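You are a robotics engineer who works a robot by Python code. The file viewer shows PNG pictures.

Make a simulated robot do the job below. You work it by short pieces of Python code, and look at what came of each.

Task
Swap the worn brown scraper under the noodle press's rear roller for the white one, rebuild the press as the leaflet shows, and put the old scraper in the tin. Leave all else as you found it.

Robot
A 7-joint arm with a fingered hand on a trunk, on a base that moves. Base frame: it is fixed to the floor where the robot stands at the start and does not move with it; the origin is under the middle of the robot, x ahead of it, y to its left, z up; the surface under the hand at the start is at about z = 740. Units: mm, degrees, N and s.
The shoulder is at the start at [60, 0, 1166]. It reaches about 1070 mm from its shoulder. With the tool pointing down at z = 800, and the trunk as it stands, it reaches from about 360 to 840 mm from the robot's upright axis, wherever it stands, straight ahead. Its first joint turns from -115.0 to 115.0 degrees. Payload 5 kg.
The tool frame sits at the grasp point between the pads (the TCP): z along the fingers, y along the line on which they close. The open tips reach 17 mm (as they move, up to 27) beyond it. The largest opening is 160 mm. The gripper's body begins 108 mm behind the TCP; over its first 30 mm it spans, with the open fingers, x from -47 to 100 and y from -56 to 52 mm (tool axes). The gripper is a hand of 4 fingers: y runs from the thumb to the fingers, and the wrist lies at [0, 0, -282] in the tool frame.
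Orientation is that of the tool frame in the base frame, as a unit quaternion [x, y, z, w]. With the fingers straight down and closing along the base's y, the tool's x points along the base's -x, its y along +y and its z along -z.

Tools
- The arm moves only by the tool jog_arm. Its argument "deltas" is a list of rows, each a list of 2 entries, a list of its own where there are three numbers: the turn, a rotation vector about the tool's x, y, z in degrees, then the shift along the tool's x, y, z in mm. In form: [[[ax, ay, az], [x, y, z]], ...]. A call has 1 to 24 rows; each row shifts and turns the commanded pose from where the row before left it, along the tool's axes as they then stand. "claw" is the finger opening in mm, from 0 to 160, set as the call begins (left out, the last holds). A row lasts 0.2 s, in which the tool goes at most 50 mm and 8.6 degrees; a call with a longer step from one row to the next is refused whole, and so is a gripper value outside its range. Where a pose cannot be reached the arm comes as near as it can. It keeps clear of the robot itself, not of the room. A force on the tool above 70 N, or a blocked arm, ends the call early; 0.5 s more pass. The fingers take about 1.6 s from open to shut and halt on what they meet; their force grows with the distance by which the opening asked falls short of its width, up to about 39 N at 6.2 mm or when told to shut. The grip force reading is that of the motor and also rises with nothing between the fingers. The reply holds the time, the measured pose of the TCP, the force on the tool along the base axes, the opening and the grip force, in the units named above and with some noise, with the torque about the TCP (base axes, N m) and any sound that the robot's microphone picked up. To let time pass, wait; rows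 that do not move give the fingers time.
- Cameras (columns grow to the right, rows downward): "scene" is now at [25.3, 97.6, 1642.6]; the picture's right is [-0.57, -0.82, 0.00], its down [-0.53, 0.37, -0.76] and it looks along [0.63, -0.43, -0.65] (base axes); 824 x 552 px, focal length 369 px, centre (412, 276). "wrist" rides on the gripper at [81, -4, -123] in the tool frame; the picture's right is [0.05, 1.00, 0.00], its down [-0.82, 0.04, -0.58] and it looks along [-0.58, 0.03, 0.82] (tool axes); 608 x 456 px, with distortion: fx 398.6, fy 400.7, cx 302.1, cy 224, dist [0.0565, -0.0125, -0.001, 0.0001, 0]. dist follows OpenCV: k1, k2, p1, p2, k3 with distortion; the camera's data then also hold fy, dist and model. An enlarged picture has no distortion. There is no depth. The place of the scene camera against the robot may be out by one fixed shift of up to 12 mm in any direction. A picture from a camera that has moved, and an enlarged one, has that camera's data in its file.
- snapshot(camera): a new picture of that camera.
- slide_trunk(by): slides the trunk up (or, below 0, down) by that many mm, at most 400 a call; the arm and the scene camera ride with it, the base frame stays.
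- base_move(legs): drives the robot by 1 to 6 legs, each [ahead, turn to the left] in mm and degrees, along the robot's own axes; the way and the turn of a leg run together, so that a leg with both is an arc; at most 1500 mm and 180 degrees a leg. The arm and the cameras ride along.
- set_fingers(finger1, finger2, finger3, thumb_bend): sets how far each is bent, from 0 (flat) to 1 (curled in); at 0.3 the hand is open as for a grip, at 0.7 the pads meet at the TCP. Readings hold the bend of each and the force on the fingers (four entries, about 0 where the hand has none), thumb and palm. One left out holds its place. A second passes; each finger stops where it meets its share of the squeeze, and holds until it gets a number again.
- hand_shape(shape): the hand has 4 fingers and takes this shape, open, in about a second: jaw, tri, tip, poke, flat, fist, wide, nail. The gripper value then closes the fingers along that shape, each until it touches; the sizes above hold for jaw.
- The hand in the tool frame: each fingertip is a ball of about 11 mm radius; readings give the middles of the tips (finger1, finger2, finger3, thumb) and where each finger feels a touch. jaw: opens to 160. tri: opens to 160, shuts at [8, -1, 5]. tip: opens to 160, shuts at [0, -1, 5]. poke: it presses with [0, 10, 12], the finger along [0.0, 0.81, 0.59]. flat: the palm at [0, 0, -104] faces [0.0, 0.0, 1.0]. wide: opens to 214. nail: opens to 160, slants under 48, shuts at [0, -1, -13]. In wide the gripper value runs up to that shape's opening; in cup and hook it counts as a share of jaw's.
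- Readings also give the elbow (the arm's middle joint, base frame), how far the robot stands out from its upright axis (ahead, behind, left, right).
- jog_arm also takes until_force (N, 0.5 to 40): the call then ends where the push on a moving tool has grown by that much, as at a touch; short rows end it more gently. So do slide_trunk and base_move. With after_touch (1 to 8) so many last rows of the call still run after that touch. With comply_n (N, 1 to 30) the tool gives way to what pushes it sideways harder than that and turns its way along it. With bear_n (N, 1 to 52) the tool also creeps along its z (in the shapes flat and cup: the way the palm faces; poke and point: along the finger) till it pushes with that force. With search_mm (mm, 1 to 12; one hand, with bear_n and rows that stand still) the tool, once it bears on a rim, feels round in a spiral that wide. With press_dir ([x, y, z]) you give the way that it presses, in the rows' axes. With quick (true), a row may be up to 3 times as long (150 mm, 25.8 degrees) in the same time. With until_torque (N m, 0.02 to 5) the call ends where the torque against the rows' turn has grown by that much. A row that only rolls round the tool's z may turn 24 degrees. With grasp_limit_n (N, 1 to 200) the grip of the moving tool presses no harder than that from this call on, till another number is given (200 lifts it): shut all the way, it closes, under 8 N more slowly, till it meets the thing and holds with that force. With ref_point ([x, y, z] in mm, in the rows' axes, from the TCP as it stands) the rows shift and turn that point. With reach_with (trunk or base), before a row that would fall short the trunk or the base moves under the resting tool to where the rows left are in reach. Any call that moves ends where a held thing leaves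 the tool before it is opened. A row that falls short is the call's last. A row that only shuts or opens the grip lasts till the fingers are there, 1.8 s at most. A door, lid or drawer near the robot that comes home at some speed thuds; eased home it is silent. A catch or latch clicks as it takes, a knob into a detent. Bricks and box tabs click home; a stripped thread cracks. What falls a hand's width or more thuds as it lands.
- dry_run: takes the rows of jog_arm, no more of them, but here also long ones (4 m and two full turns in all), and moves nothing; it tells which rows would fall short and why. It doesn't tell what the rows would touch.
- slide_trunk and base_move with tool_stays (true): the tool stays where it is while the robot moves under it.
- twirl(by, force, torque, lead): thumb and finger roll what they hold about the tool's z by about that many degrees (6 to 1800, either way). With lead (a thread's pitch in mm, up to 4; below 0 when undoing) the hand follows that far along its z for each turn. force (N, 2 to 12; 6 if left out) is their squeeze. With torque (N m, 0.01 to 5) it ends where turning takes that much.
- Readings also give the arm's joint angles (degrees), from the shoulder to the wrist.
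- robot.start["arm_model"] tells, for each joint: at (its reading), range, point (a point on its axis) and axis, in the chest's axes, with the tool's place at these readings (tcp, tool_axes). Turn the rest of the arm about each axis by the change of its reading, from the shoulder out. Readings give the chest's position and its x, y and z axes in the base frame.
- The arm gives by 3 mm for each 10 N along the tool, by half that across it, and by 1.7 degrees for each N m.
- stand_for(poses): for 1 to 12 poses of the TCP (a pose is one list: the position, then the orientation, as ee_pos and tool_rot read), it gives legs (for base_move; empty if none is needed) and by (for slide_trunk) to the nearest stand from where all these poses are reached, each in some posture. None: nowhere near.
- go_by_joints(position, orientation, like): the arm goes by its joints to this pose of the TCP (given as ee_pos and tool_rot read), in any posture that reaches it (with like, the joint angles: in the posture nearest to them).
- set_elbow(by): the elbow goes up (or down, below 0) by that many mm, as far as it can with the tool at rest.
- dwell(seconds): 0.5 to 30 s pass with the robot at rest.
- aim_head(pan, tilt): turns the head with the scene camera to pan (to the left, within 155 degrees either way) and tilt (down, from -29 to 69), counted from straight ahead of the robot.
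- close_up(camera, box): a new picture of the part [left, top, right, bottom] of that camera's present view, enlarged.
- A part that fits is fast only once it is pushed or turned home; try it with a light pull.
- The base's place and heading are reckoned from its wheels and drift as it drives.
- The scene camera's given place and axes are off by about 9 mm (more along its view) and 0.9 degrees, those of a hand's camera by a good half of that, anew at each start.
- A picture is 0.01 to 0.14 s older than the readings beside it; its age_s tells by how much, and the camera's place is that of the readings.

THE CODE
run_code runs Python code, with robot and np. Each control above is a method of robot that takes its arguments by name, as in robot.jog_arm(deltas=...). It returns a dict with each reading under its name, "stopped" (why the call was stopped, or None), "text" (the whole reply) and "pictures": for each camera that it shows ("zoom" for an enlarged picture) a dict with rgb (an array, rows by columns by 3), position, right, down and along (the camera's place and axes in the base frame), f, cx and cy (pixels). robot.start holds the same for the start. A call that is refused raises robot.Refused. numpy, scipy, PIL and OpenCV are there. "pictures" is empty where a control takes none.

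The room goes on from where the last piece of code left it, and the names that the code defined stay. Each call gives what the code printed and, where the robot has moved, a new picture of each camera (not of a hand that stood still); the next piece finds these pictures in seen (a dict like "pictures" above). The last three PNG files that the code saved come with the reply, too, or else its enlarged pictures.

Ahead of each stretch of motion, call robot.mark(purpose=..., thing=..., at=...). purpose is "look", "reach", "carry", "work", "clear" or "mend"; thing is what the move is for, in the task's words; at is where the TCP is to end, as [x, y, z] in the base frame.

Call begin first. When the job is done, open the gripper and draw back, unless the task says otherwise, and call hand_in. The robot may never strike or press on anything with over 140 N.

Request:
begin()

```text
The code runs in /workdir/runs/start0.
time: 0.0
ee_pos: [544.3, 8.4, 1026.3]
tool_rot: [0.0, 1.0, -0.001, 0.0]
contact_force: [0.3, -1.0, 0.3]
wrist_torque: [0.0, -0.02, 0.01]
finger_gap: 159.9
finger_force: 0.0
shape: jaw
bend: [0.3, 0.3, 0.3, 0.3]
finger forces: [0.1, 0.0, 0.2, 0.0, 0.0, 0.1]
fingertips: [[29.7, 90.6, 7.7], [0.3, 89.8, 7.1], [-29.8, 89.5, 6.8], [0.1, -92.7, 4.4]]
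joint angles: [2.7, 17.5, 4.2, 111.4, -17.7, 59.8, -103.7]
elbow: [215.0, -5.1, 1519.8]
trunk travel left (down, up): [-775.0, 215.0]
robot x, y, heading: [-0.7, -2.4, 0.1]
stands out: [600.0, 302.0, 345.0, 345.0]
chest position: [0.1, -0.2, 1166.3]
chest axes: [[1.0, 0.0, 0.0], [0.0, 1.0, -0.0001], [0.0, 0.0001, 1.0]]
head pan, tilt: [-34.7, 40.3]
at 0 s; pictures: scene, wrist
```

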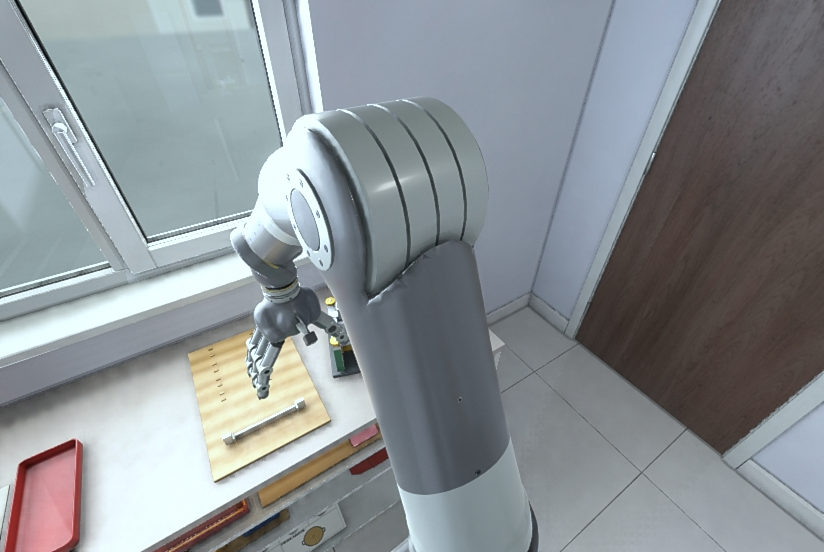

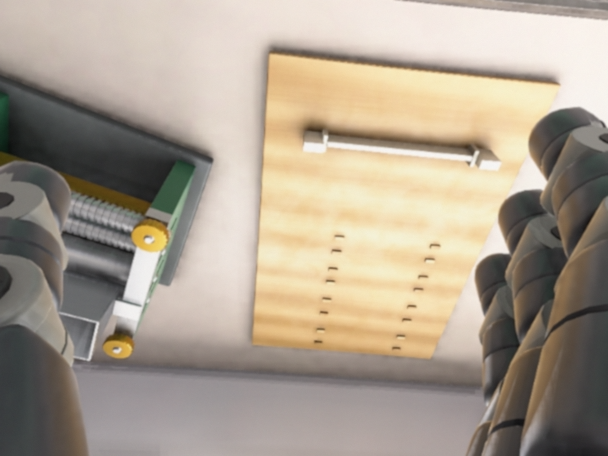

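```python
print(robot.start.keys())
for k,v in robot.start.items():
    if k not in ('pictures',): print(k, v)
for c,p in robot.start['pictures'].items():
    print(c, {k:(v if k!='rgb' else v.shape) for k,v in p.items()})
r=robot.close_up(camera='scene', box=[170,270,400,490])
r=robot.close_up(camera='wrist', box=[0,60,300,400])
r=robot.close_up(camera='wrist', box=[240,30,580,380])
```

```text
dict_keys(['stopped', 'text', 'time', 'ee_pos', 'tool_rot', 'contact_force', 'wrist_torque', 'finger_gap', 'finger_force', 'shape', 'bend', 'finger forces', 'fingertips', 'joint angles', 'elbow', 'trunk travel left (down, up)', 'robot x, y, heading', 'stands out', 'chest position', 'chest axes', 'head pan, tilt', 'pictures', 'arm_model'])
stopped None
text time: 0.0
ee_pos: [544.3, 8.4, 1026.3]
tool_rot: [0.0, 1.0, -0.001, 0.0]
contact_force: [0.3, -1.0, 0.3]
wrist_torque: [0.0, -0.02, 0.01]
finger_gap: 159.9
finger_force: 0.0
shape: jaw
bend: [0.3, 0.3, 0.3, 0.3]
finger forces: [0.1, 0.0, 0.2, 0.0, 0.0, 0.1]
fingertips: [[29.7, 90.6, 7.7], [0.3, 89.8, 7.1], [-29.8, 89.5, 6.8], [0.1, -92.7, 4.4]]
joint angles: [2.7, 17.5, 4.2, 111.4, -17.7, 59.8, -103.7]
elbow: [215.0, -5.1, 1519.8]
trunk travel left (down, up): [-775.0, 215.0]
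robot x, y, heading: [-0.7, -2.4, 0.1]
stands out: [600.0, 302.0, 345.0, 345.0]
chest position: [0.1, -0.2, 1166.3]
chest axes: [[1.0, 0.0, 0.0], [0.0, 1.0, -0.0001], [0.0, 0.0001, 1.0]]
head pan, tilt: [-34.7, 40.3]
time 0.0
ee_pos [544.3, 8.4, 1026.3]
tool_rot [0.0, 1.0, -0.001, 0.0]
contact_force [0.3, -1.0, 0.3]
wrist_torque [0.0, -0.02, 0.01]
finger_gap 159.9
finger_force 0.0
shape jaw
bend [0.3, 0.3, 0.3, 0.3]
finger forces [0.1, 0.0, 0.2, 0.0, 0.0, 0.1]
fingertips [[29.7, 90.6, 7.7], [0.3, 89.8, 7.1], [-29.8, 89.5, 6.8], [0.1, -92.7, 4.4]]
joint angles [2.7, 17.5, 4.2, 111.4, -17.7, 59.8, -103.7]
elbow [215.0, -5.1, 1519.8]
trunk travel left (down, up) [-775.0, 215.0]
robot x, y, heading [-0.7, -2.4, 0.1]
stands out [600.0, 302.0, 345.0, 345.0]
chest position [0.1, -0.2, 1166.3]
chest axes [[1.0, 0.0, 0.0], [0.0, 1.0, -0.0001], [0.0, 0.0001, 1.0]]
head pan, tilt [-34.7, 40.3]
arm_model {'at': [2.69, 17.54, 4.21, 111.36, -17.68, 59.82, -103.71], 'range': [[-112.0, 112.0], [-18.0, 155.0], [-147.0, 147.0], [2.0, 147.0], [-164.0, 164.0], [-164.0, 164.0], [-172.0, 172.0]], 'point': [[59.9, -0.1, -99.9], [59.9, -0.1, 0.1], [94.9, -1.7, 110.7], [214.1, -4.4, 357.1], [336.8, -0.5, 309.0], [544.8, 8.0, 141.4], [544.8, 8.0, 71.4]], 'axis': [[0.0, 0.0001, -1.0], [0.047, 0.9989, 0.0001], [0.3009, -0.0142, 0.9535], [-0.0231, 0.9995, 0.0222], [0.7783, 0.0319, -0.6271], [0.2052, 0.8413, -0.5001], [0.0, 0.0001, -1.0]], 'slides': [False, False, False, False, False, False, False], 'tcp': [544.8, 8.0, -140.4], 'tool_axes': [[-1.0, 0.0, 0.0], [0.0, 1.0, 0.0001], [0.0, 0.0001, -1.0]]}
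scene {'position': array([  25.3,   97.6, 1642.6]), 'right': array([-5.700e-01, -8.217e-01,  1.000e-04]), 'down': array([-0.5319,  0.3689, -0.7622]), 'along': array([ 0.6262, -0.4345, -0.6473]), 'f': 368.7, 'cx': 412.0, 'cy': 276.0, 'age_s': 0.041, 'rgb': (552, 824, 3)}
wrist {'position': array([ 462.6,    3.7, 1148.6]), 'right': array([-0.0537,  0.9986,  0.002 ]), 'down': array([0.8156, 0.0428, 0.5771]), 'along': array([ 0.5762,  0.0327, -0.8166]), 'f': 398.6, 'cx': 302.1, 'cy': 224.0, 'fy': 400.7, 'dist': array([ 0.0565, -0.0125, -0.001 ,  0.0001,  0.    ]), 'model': 'radial', 'age_s': 0.041, 'rgb': (456, 608, 3)}
at 0 s; pictures: 002_zoom.png, 003_zoom.png, 004_zoom.png
```

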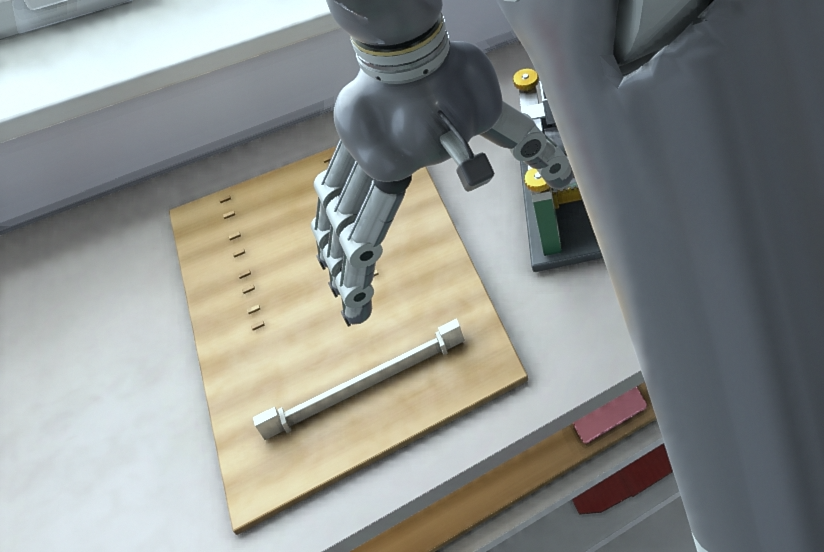

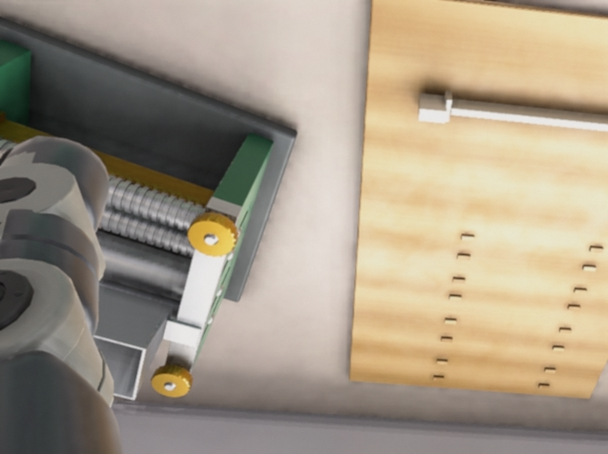

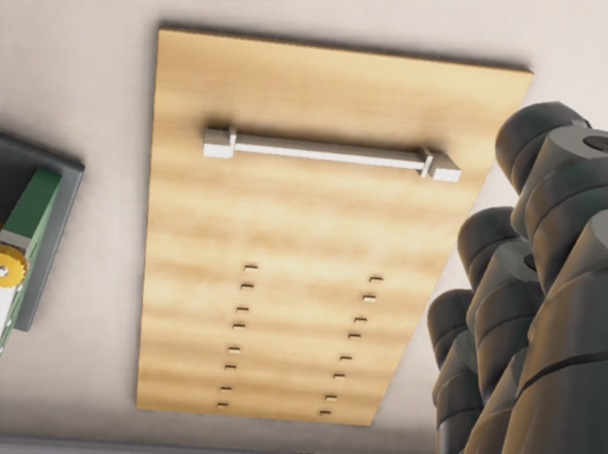

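```python
import numpy as np, cv2
from PIL import Image
from scipy.spatial.transform import Rotation as Rot
np.set_printoptions(precision=1, suppress=True)
def ray(p,u,v):
    fy=p.get('fy',p['f'])
    if 'dist' in p and p['dist'] is not None:
        K=np.array([[p['f'],0,p['cx']],[0,fy,p['cy']],[0,0,1.]])
        x,y=cv2.undistortPoints(np.array([[[u,v]]],float),K,np.array(p['dist'],float))[0,0]
    else:
        x=(u-p['cx'])/p['f']; y=(v-p['cy'])/fy
    d=np.array(p['right'])*x+np.array(p['down'])*y+np.array(p['along'])
    return np.array(p['position'],float), d/np.linalg.norm(d)
def onz(p,u,v,z):
    o,d=ray(p,u,v); return o+d*(z-o[2])/d[2]
def proj(p,P):
    P=np.atleast_2d(np.array(P,float))-np.array(p['position'])
    c=np.stack([P@np.array(p['right']),P@np.array(p['down']),P@np.array(p['along'])],1)
    fy=p.get('fy',p['f'])
    K=np.array([[p['f'],0,p['cx']],[0,fy,p['cy']],[0,0,1.]])
    D=np.array(p['dist'],float) if p.get('dist') is not None else np.zeros(5)
    return cv2.projectPoints(c,np.zeros(3),np.zeros(3),K,D)[0][:,0,:]
def tri(obs):
    A=np.zeros((3,3));b=np.zeros(3);rs=[]
    for p,u,v in obs:
        o,d=ray(p,u,v);M=np.eye(3)-np.outer(d,d);A+=M;b+=M@o;rs.append((o,M))
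    X=np.linalg.solve(A,b)
    return X,[round(float(np.linalg.norm(M@(X-o))),1) for o,M in rs]
S0=robot.start['pictures']['scene'];W0=robot.start['pictures']['wrist']
print('board corner near right',tri([(S0,330,420),(W0,270,53)]))
print('board corner near left',tri([(S0,214,481),(W0,559,85)]))
print('board corner far left',tri([(S0,188,353),(W0,432,358)]))
print('scraper ends',tri([(S0,300,403),(W0,314,146)]),tri([(S0,228,438),(W0,489,164)]))
print('nut',tri([(S0,330,301),(W0,118,349)]),tri([(S0,334,340),(W0,149,238)]))
print('base corner',tri([(S0,333,376),(W0,213,160)]))
print(onz(S0,505,345,740),onz(S0,80,440,745),onz(S0,0,405,740))
r=robot.close_up(camera='scene', box=[0,400,230,552])
r=robot.close_up(camera='scene', box=[200,400,430,552])
r=robot.close_up(camera='scene', box=[420,280,570,420])
```

```text
board corner near right (array([560.7, -15.7, 712.9]), [7.4, 7.4])
board corner near left (array([577.5, 281.5, 713.6]), [0.2, 0.2])
board corner far left (array([1022.2,  257.8,  718.4]), [7.4, 7.4])
scraper ends (array([673.6,  33.8, 682.2]), [3.3, 3.3]) (array([658.2, 227.3, 731.1]), [4.2, 4.2])
nut (array([ 751.1, -133.3,  933.2]), [1.6, 1.6]) (array([607. , -77.2, 956.9]), [4.8, 4.8])
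base corner (array([667.8, -77.6, 737.8]), [7.4, 7.4])
[ 462.8 -556.8  740. ] [846.9 524.8 745. ] [1088.8  702.7  740. ]
at 0 s; pictures: 005_zoom.png, 006_zoom.png, 007_zoom.png
```

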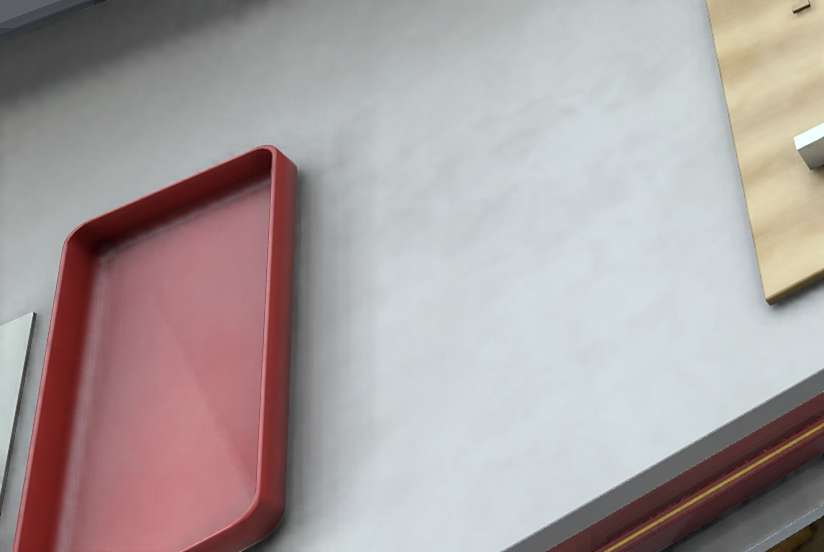

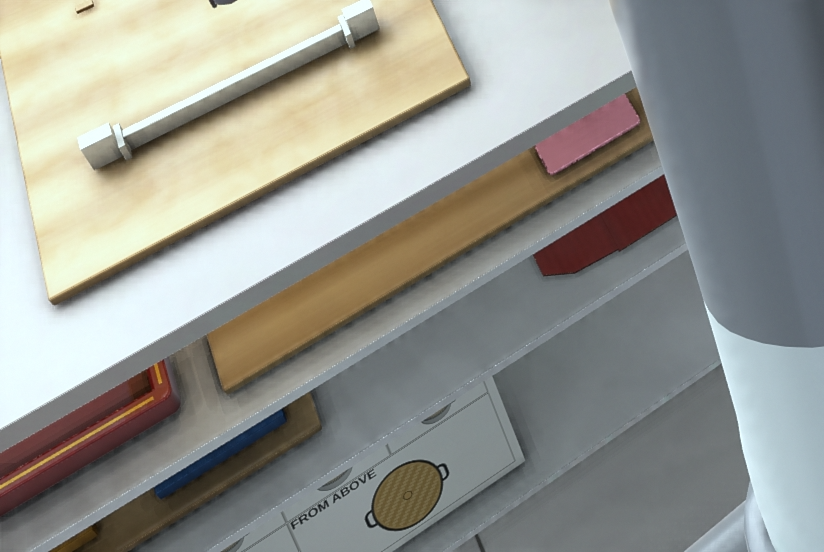

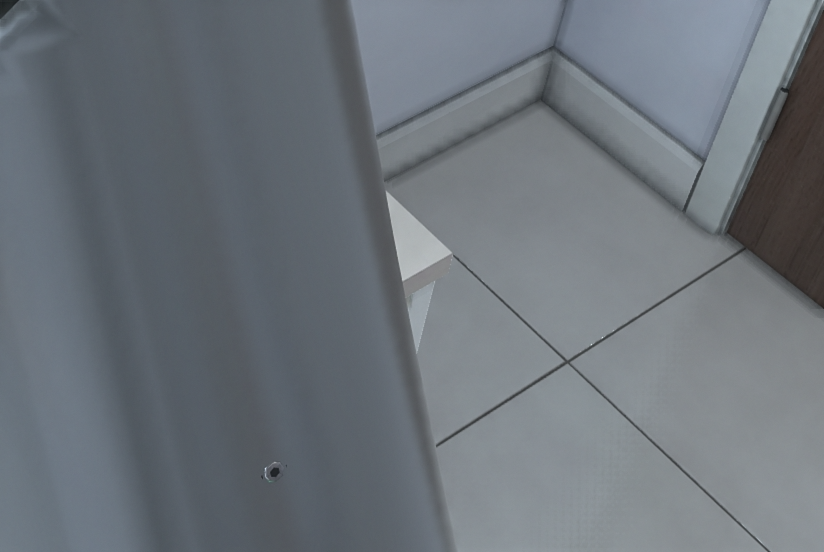

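```python
robot.mark(purpose='look', thing='leaflet and tin', at=[544,8,1026])
r=robot.aim_head(pan=12, tilt=48)
print(r['text'])
```

```text
time: 1.5
ee_pos: [544.3, 8.4, 1026.3]
tool_rot: [0.0, 1.0, -0.001, 0.0]
contact_force: [-0.2, 0.5, -0.3]
wrist_torque: [-0.02, -0.02, 0.01]
finger_gap: 159.9
finger_force: 0.1
shape: jaw
bend: [0.3, 0.3, 0.3, 0.3]
finger forces: [0.0, 0.0, 0.0, 0.0, 0.1, 0.0]
fingertips: [[29.7, 90.6, 7.7], [0.3, 89.8, 7.1], [-29.8, 89.5, 6.8], [0.1, -92.7, 4.4]]
joint angles: [2.7, 17.5, 4.2, 111.4, -17.7, 59.8, -103.7]
elbow: [215.0, -5.1, 1519.8]
trunk travel left (down, up): [-775.0, 215.0]
robot x, y, heading: [-0.7, -2.4, 0.1]
stands out: [600.0, 302.0, 345.0, 345.0]
chest position: [0.1, -0.2, 1166.3]
chest axes: [[1.0, 0.0, -0.0001], [0.0, 1.0, -0.0001], [0.0001, 0.0001, 1.0]]
head pan, tilt: [12.0, 47.9]
at 2 s; pictures: scene, wrist
```

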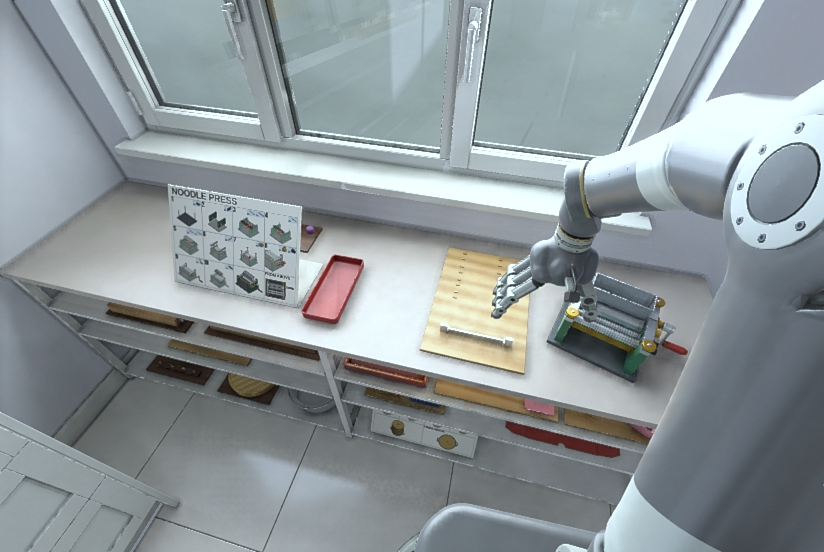

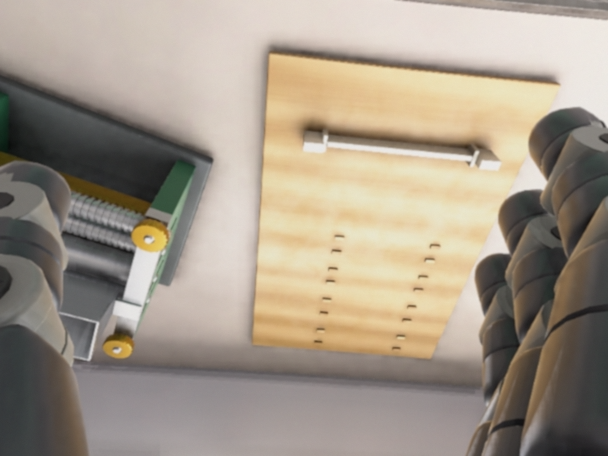

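```python
S1=seen['scene']; print({k:v for k,v in S1.items() if k!='rgb'})
r=robot.close_up(camera='scene', box=[150,178,330,312]); L0=r['pictures']['zoom']
r=robot.close_up(camera='scene', box=[530,260,710,390]); P0=r['pictures']['zoom']
r=robot.close_up(camera='scene', box=[280,230,540,390]); B0=r['pictures']['zoom']
```

```text
{'position': array([  33.5,  176.5, 1629.4]), 'right': array([ 0.2, -1. ,  0. ]), 'down': array([-0.7, -0.2, -0.7]), 'along': array([ 0.7,  0.1, -0.7]), 'f': 368.7, 'cx': 412.0, 'cy': 276.0, 'age_s': 0.018}
at 2 s; pictures: 010_zoom.png, 011_zoom.png, 012_zoom.png
```

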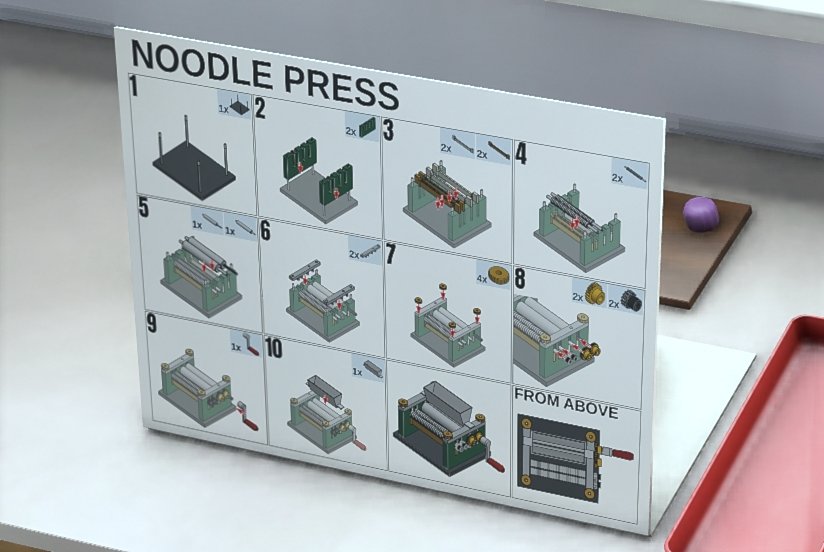

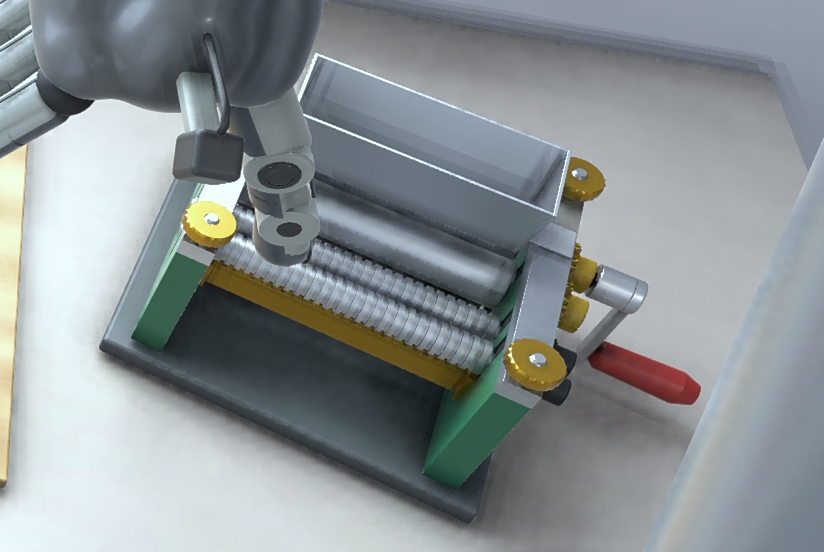

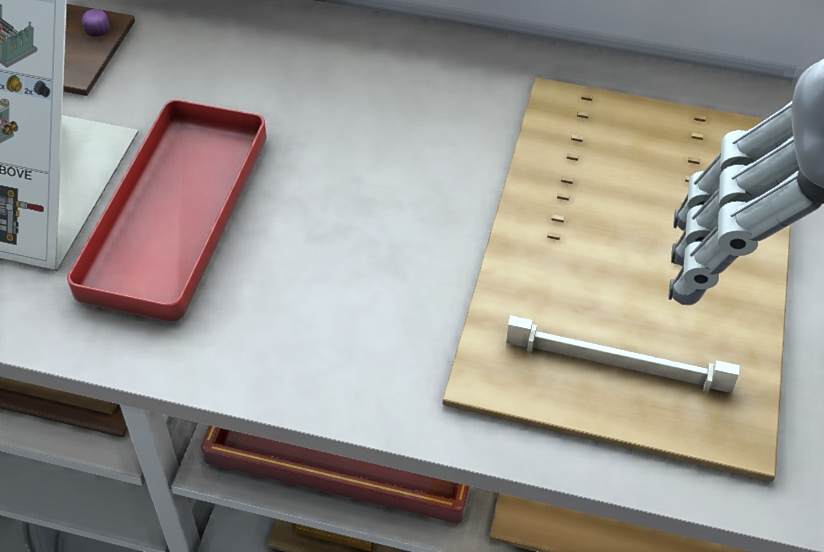

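```python
def zoom(cam,box,name=None,scale=1):
    r=robot.close_up(camera=cam, box=[float(b) for b in box]); z=r['pictures']['zoom']
    if name:
        im=Image.fromarray(z['rgb'])
        if scale!=1: im=im.resize((int(im.width*scale),int(im.height*scale)),Image.LANCZOS)
        im.save(name)
    return z
z=zoom('scene',[230,200,306,251],'a.png',1.5)
z=zoom('scene',[172,222,248,273],'b.png',1.5)
z=zoom('scene',[228,248,308,302],'c.png',1.5)
```

```text
at 2 s; pictures: a.png, b.png, c.png
```

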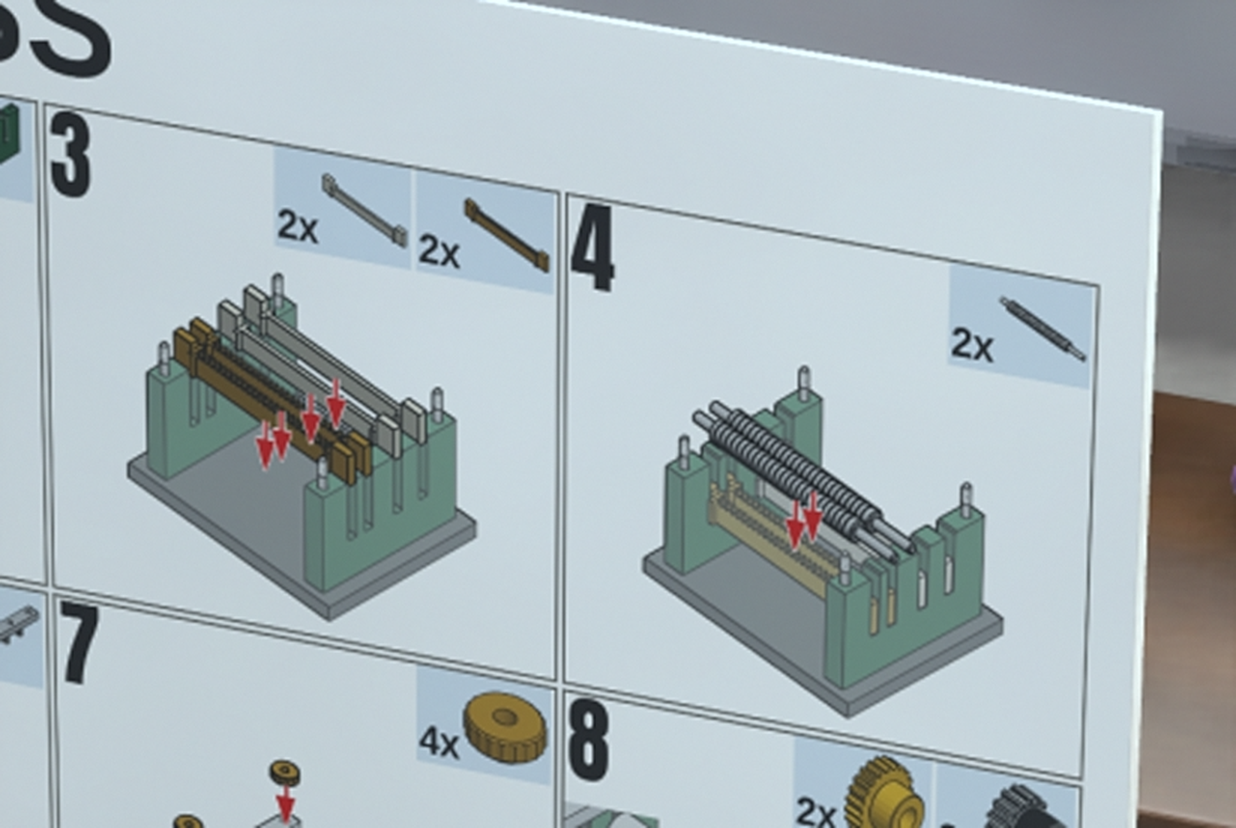

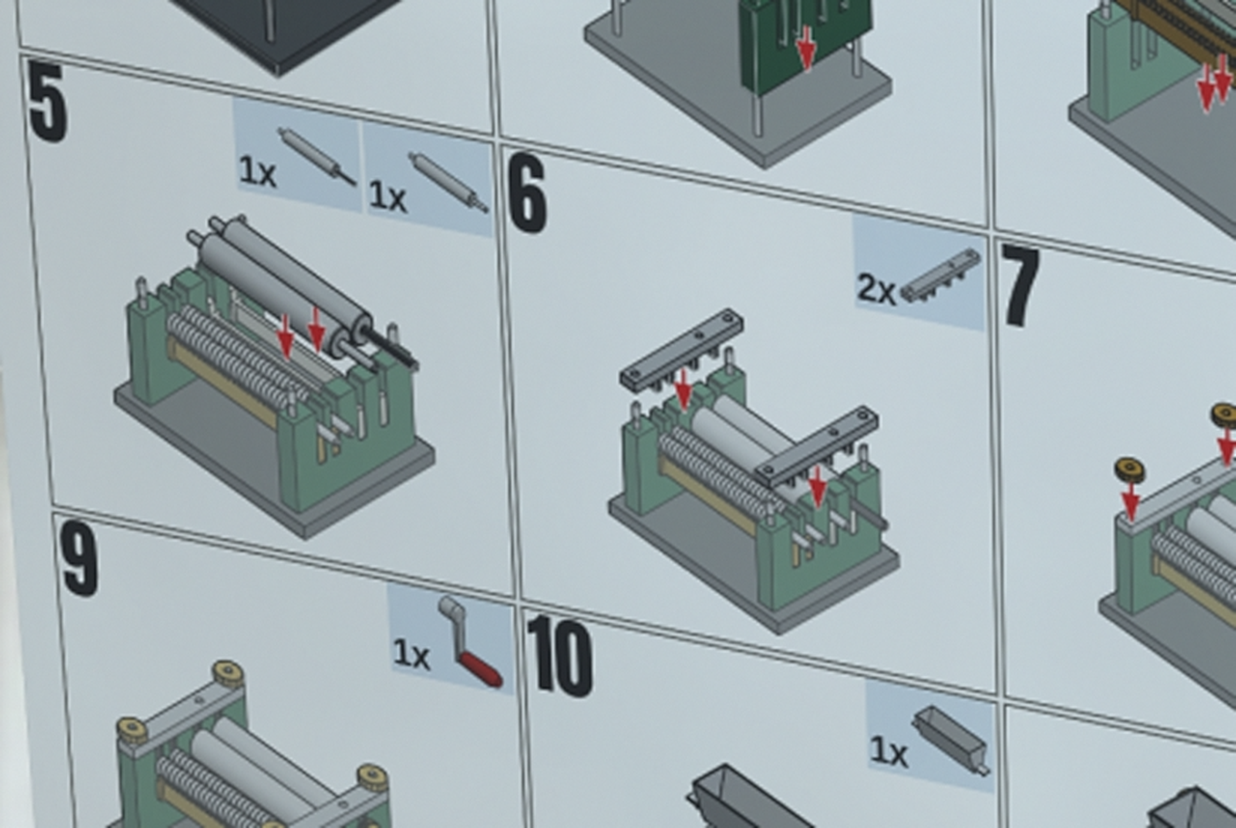

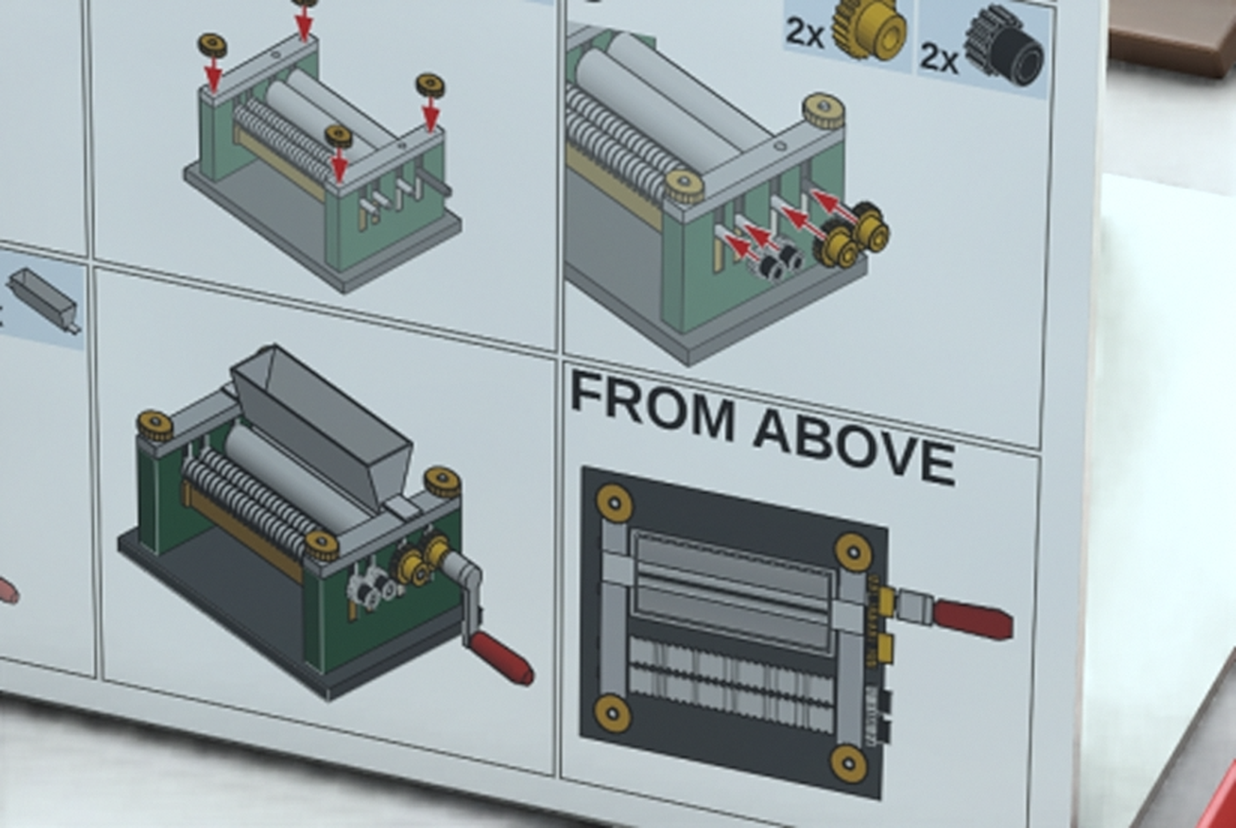

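```python
z=zoom('scene',[172,248,248,299],'a.png',1.5)
P1=zoom('scene',[600,280,700,347],'b.png',1.5)
P2=zoom('scene',[590,315,700,388],'c.png',1.5)
```

```text
at 2 s; pictures: a.png, b.png, c.png
```

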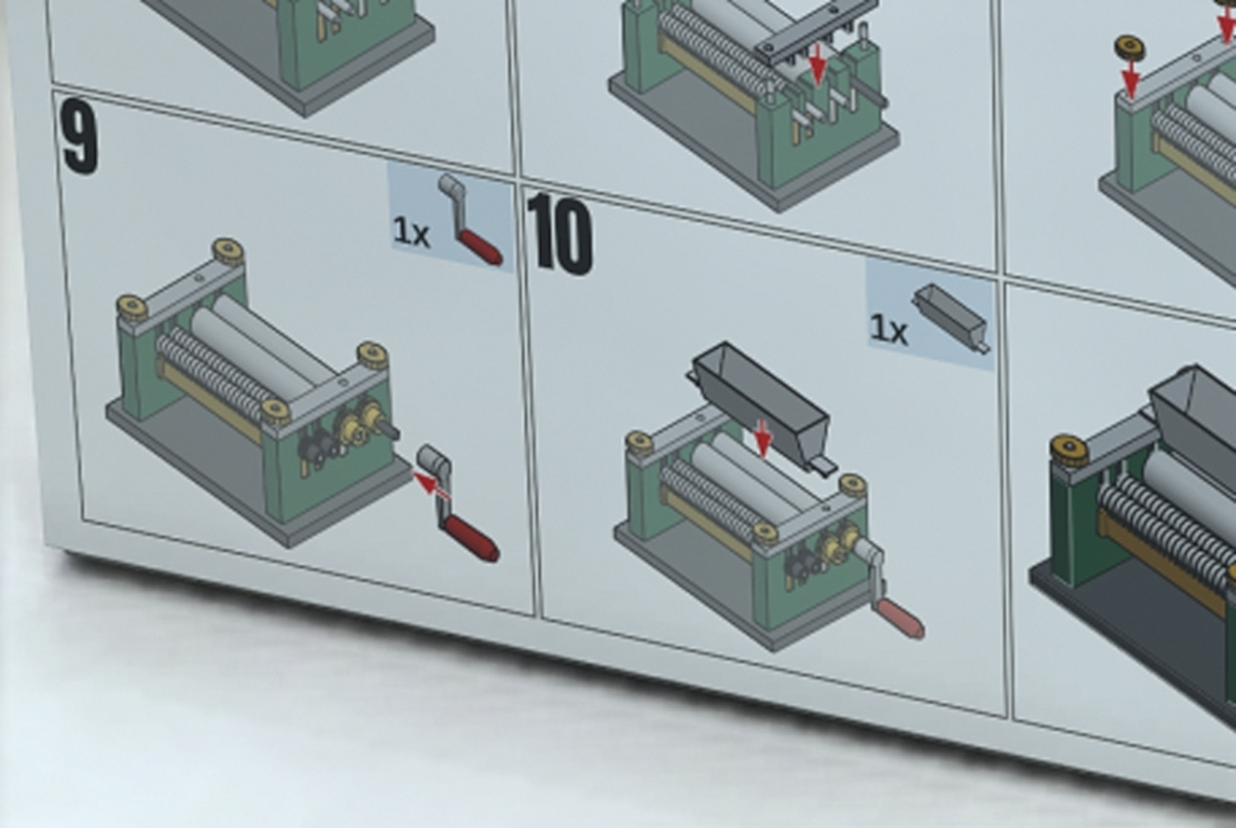

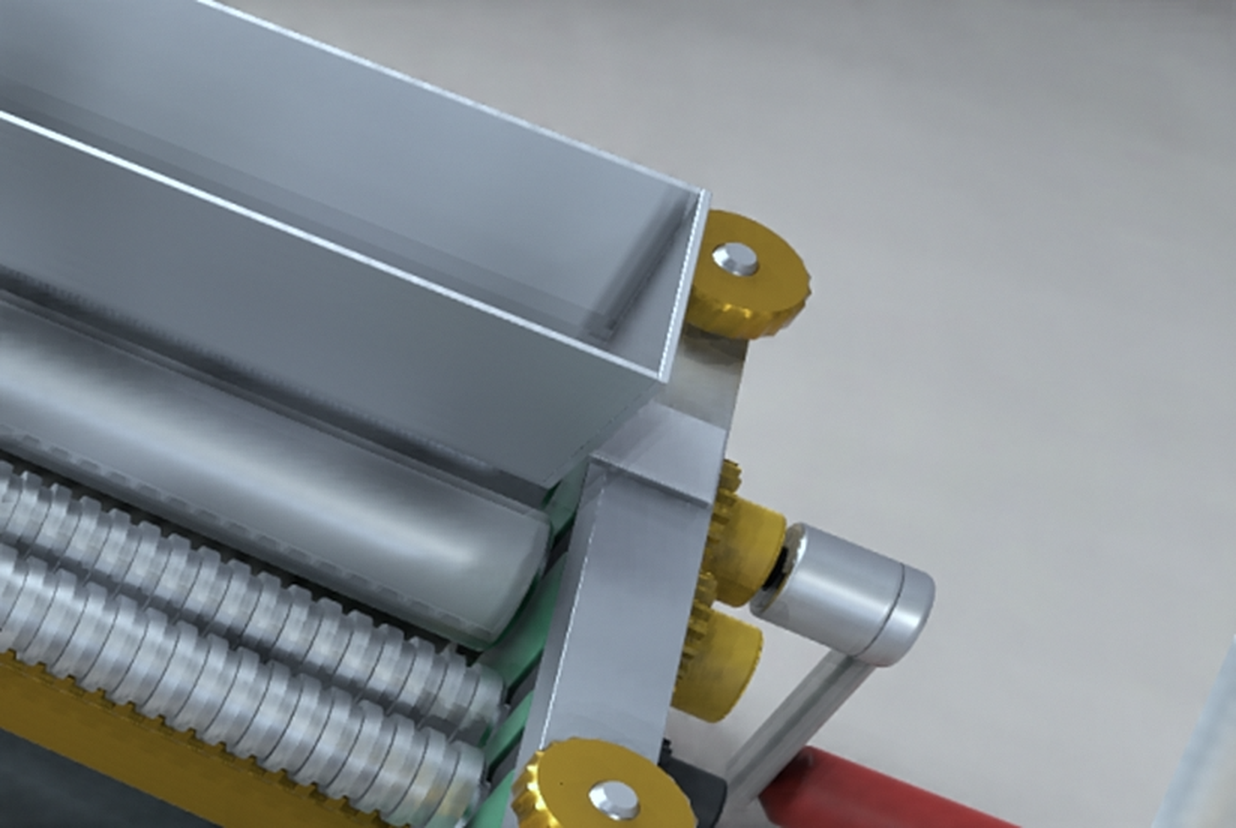

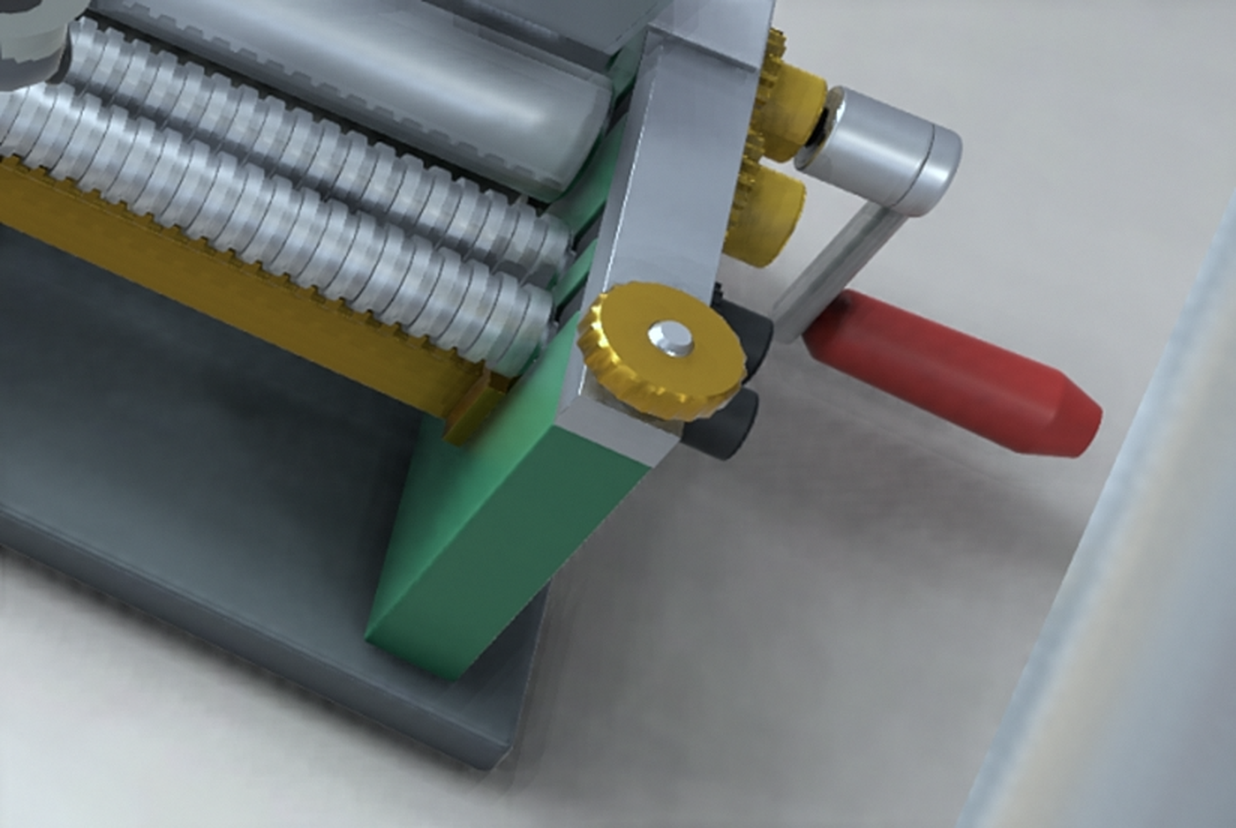

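```python
W1=seen['wrist']
Z1=zoom('scene',[430,305,525,368],'a.png',1.5)
Z2=zoom('wrist',[290,70,510,235],'b.png',2)
Z3=zoom('wrist',[10,180,250,360],'c.png',2)
```

```text
at 2 s; pictures: a.png, b.png, c.png
```

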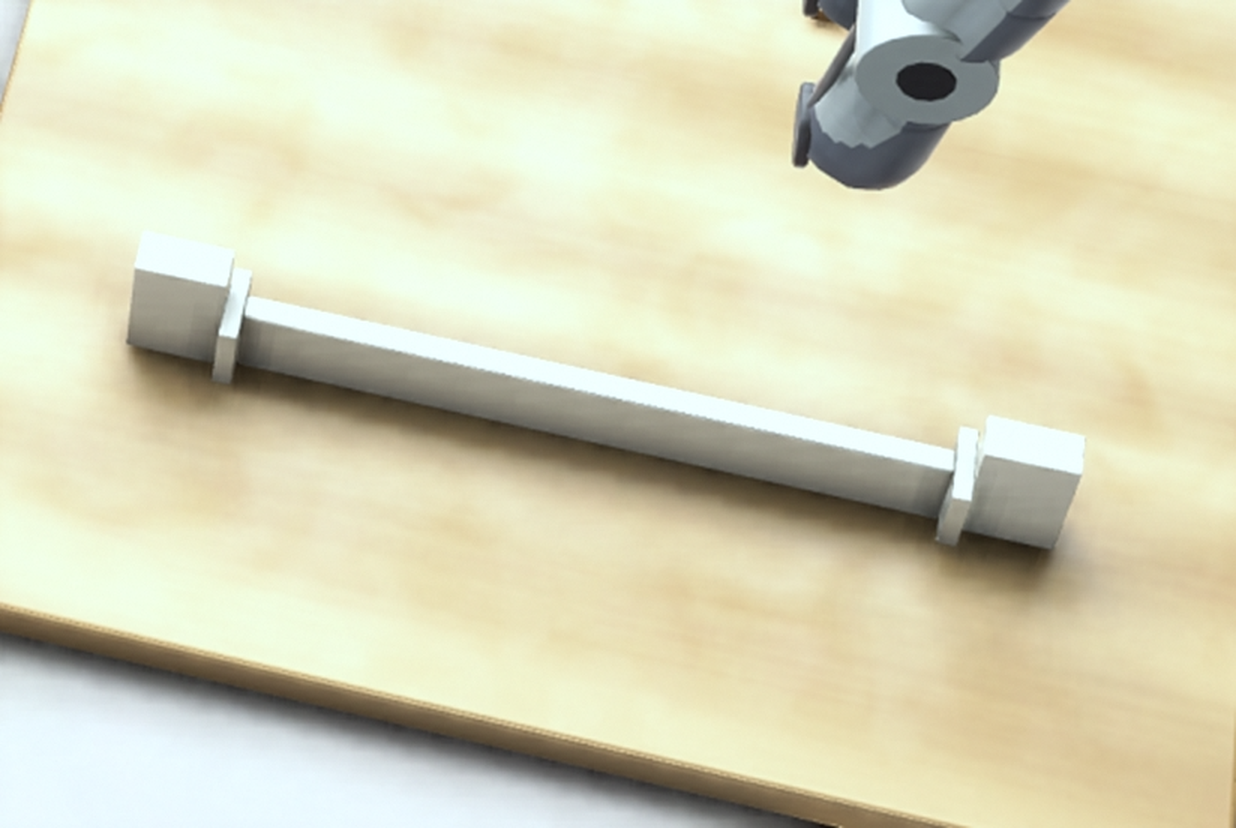

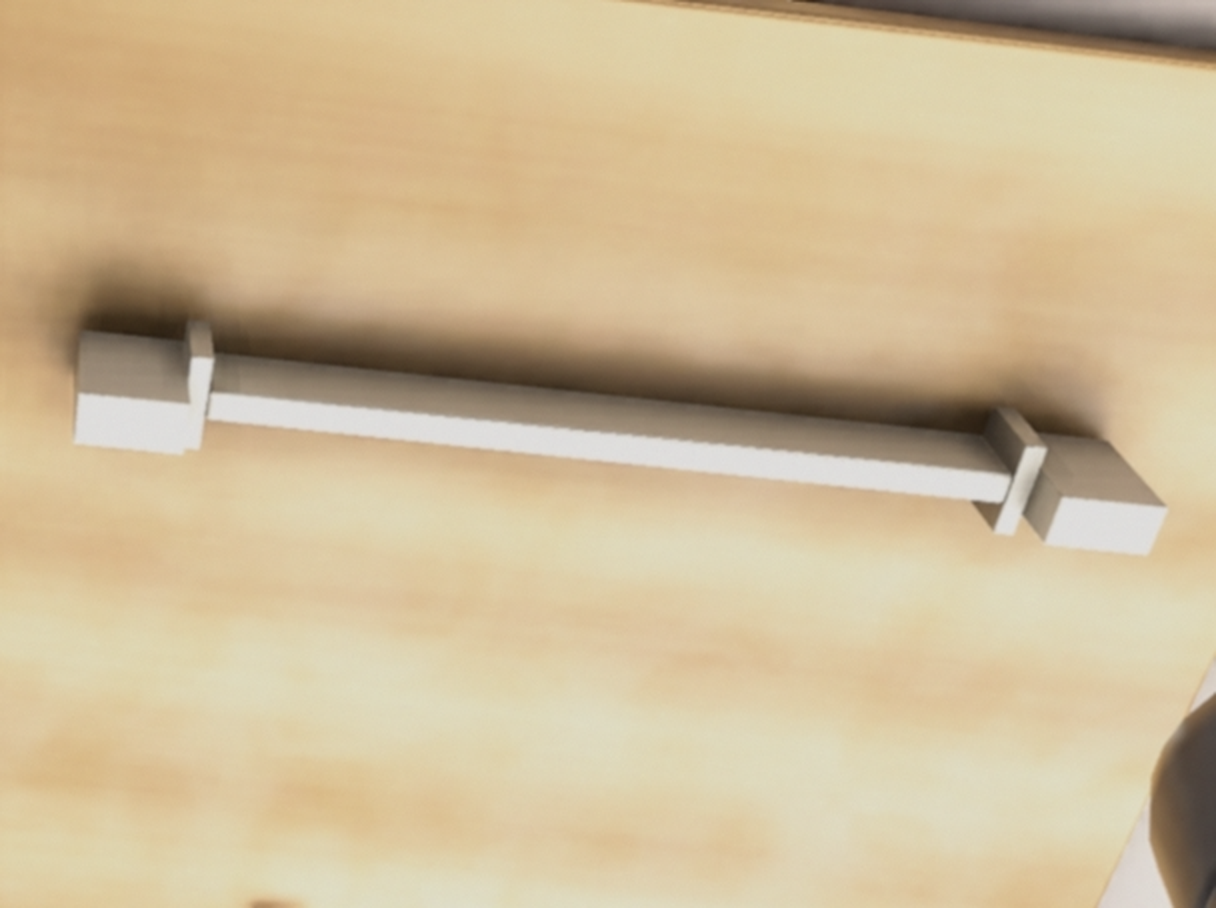

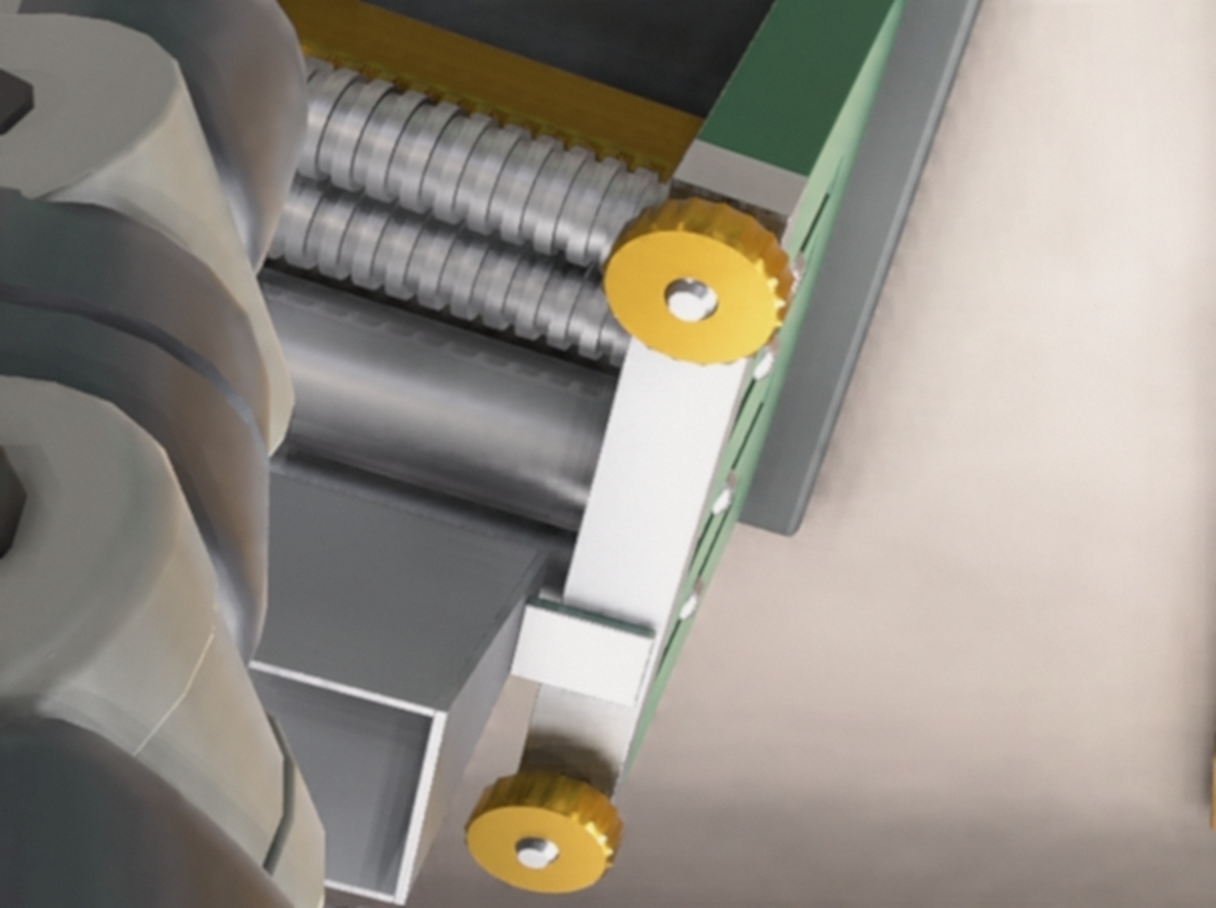

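```python
np.set_printoptions(precision=2, suppress=True)
for z in (P0,Z3): print({k:(np.round(v,4).tolist() if k!='rgb' else v.shape) for k,v in z.items() if k!='model'})
print('base corners bottom', onz(P0,101,352,740), onz(P0,473,523,740))
print('base corner wrist', onz(W0,213,158,745), onz(Z3,795,535,752))
print('board', [onz(B0,u,v,748) for u,v in [(444,401),(774,475),(536,78)]])
print('board w', [onz(W0,u,v,748) for u,v in [(270,54),(559,86),(432,358),(252,345)]])
print('tin', [onz(B0,u,v,765) for u,v in [(68,285),(182,305),(268,115),(170,100)]])
print('table edge', [onz(S1,u,v,740) for u,v in [(0,271),(340,352),(655,422)]], [onz(W0,u,v,740) for u,v in [(420,1),(607,17)]])
print('table back', [onz(S1,u,v,740) for u,v in [(125,181),(400,226),(704,277)]])
print('scraper', [onz(Z1,u/1.5,v/1.5,748) for u,v in [(128,343),(1053,548)]],[onz(Z2,u/2,v/2,748) for u,v in [(81,332),(1107,441)]])
for zz in (860,870,880,890):
    print(zz,'nuts', [onz(P0,u,v,zz) for u,v in [(212,218),(538,359),(580,174)]], [onz(Z3,u/2,v/2,zz) for u,v in [(689,304),(534,856)]])
print('chocks', [onz(B0,u,v,750) for u,v in [(554,236),(558,218),(564,197),(567,181),(573,157),(577,138),(583,115),(587,98),(700,119),(697,136),(694,161)]])
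```

```text
{'position': [33.5, 176.5, 1629.4], 'right': [0.2081, -0.9781, 0.0001], 'down': [-0.7262, -0.1546, -0.6699], 'along': [0.6552, 0.1394, -0.7425], 'f': 1565.7, 'cx': -471.2, 'cy': 67.9, 'age_s': 0.018, 'rgb': (552, 824, 3)}
{'position': [462.6, 3.7, 1148.6], 'right': [-0.0537, 0.9986, 0.002], 'down': [0.8156, 0.0428, 0.5771], 'along': [0.5762, 0.0327, -0.8167], 'f': 1016.8, 'cx': 733.2, 'cy': 111.4, 'age_s': 0.019, 'rgb': (454, 608, 3)}
base corners bottom [650.59 -76.84 740.  ] [ 574.08 -293.64  740.  ]
base corner wrist [663.81 -83.31 745.  ] [1090.87   80.26  752.  ]
board [array([551.81, 264.13, 748.  ]), array([540.15, -14.4 , 748.  ]), array([967.76, 243.9 , 748.  ])]
board w [array([552.74, -20.83, 748.  ]), array([569.49, 260.04, 748.  ]), array([993.94, 240.1 , 748.  ]), array([978.12, -45.68, 748.  ])]
tin [array([589.03, 621.94, 765.  ]), array([589.57, 512.47, 765.  ]), array([836.57, 507.  , 765.  ]), array([836.38, 614.27, 765.  ])]
table edge [array([ 557.92, 1673.29,  740.  ]), array([503.01, 478.02, 740.  ]), array([ 479.03, -323.46,  740.  ])] [array([504.64, 111.66, 740.  ]), array([511.3, 280.8, 740. ])]
table back [array([1095.1 , 1644.24,  740.  ]), array([1052.9 ,  438.82,  740.  ]), array([1011.1 , -583.13,  740.  ])]
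scraper [array([621.97, 220.95, 748.  ]), array([611.84,  21.99, 748.  ])] [array([625.71,  15.5 , 748.  ]), array([637.49, 216.98, 748.  ])]
860 nuts [array([ 678.63, -111.75,  860.  ]), array([ 614.17, -284.79,  860.  ]), array([ 761.76, -338.92,  860.  ])] [array([ 691.21, -122.48,  860.  ]), array([ 849.3 , -182.61,  860.  ])]
870 nuts [array([ 670.24, -108.01,  870.  ]), array([ 606.62, -278.79,  870.  ]), array([ 752.3 , -332.22,  870.  ])] [array([ 683.29, -118.11,  870.  ]), array([ 835.9 , -176.16,  870.  ])]
880 nuts [array([ 661.86, -104.26,  880.  ]), array([ 599.07, -272.8 ,  880.  ]), array([ 742.83, -325.52,  880.  ])] [array([ 675.37, -113.74,  880.  ]), array([ 822.5, -169.7,  880. ])]
890 nuts [array([ 653.47, -100.51,  890.  ]), array([ 591.53, -266.8 ,  890.  ]), array([ 733.37, -318.82,  890.  ])] [array([ 667.45, -109.36,  890.  ]), array([ 809.1 , -163.25,  890.  ])]
chocks [array([750.69, 195.47, 750.  ]), array([773.86, 194.62, 750.  ]), array([801.96, 192.31, 750.  ]), array([823.65, 192.04, 750.  ]), array([857.51, 190.12, 750.  ]), array([885.07, 189.31, 750.  ]), array([919.82, 187.11, 750.  ]), array([946.24, 185.88, 750.  ]), array([939.58,  65.85, 750.  ]), array([913.9 ,  67.66, 750.  ]), array([877.67,  68.83, 750.  ])]
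at 2 s; pictures: none, as the robot has not moved
```

```python
z=zoom('scene',[330,400,660,552],'a.png',1)
Zs=zoom('scene',[500,180,740,340],'b.png',1)
zt=zoom('scene',[258,268,304,304])
Image.fromarray(zt['rgb']).resize((1648,1104),Image.LANCZOS).save('c.png')
print(zt['f'])
print('room corner',onz(S0,531,304,0),'table right',onz(S0,505,345,740), 'base arc',[onz(S1,405,545,zz) for zz in (100,200,300)])
```

```text
5653.9
room corner [  961.35 -1467.06     0.  ] table right [ 462.8  -556.83  740.  ] base arc [array([184.32, 232.61, 100.  ]), array([174.46, 228.95, 200.  ]), array([164.6 , 225.28, 300.  ])]
at 2 s; pictures: a.png, b.png, c.png
```

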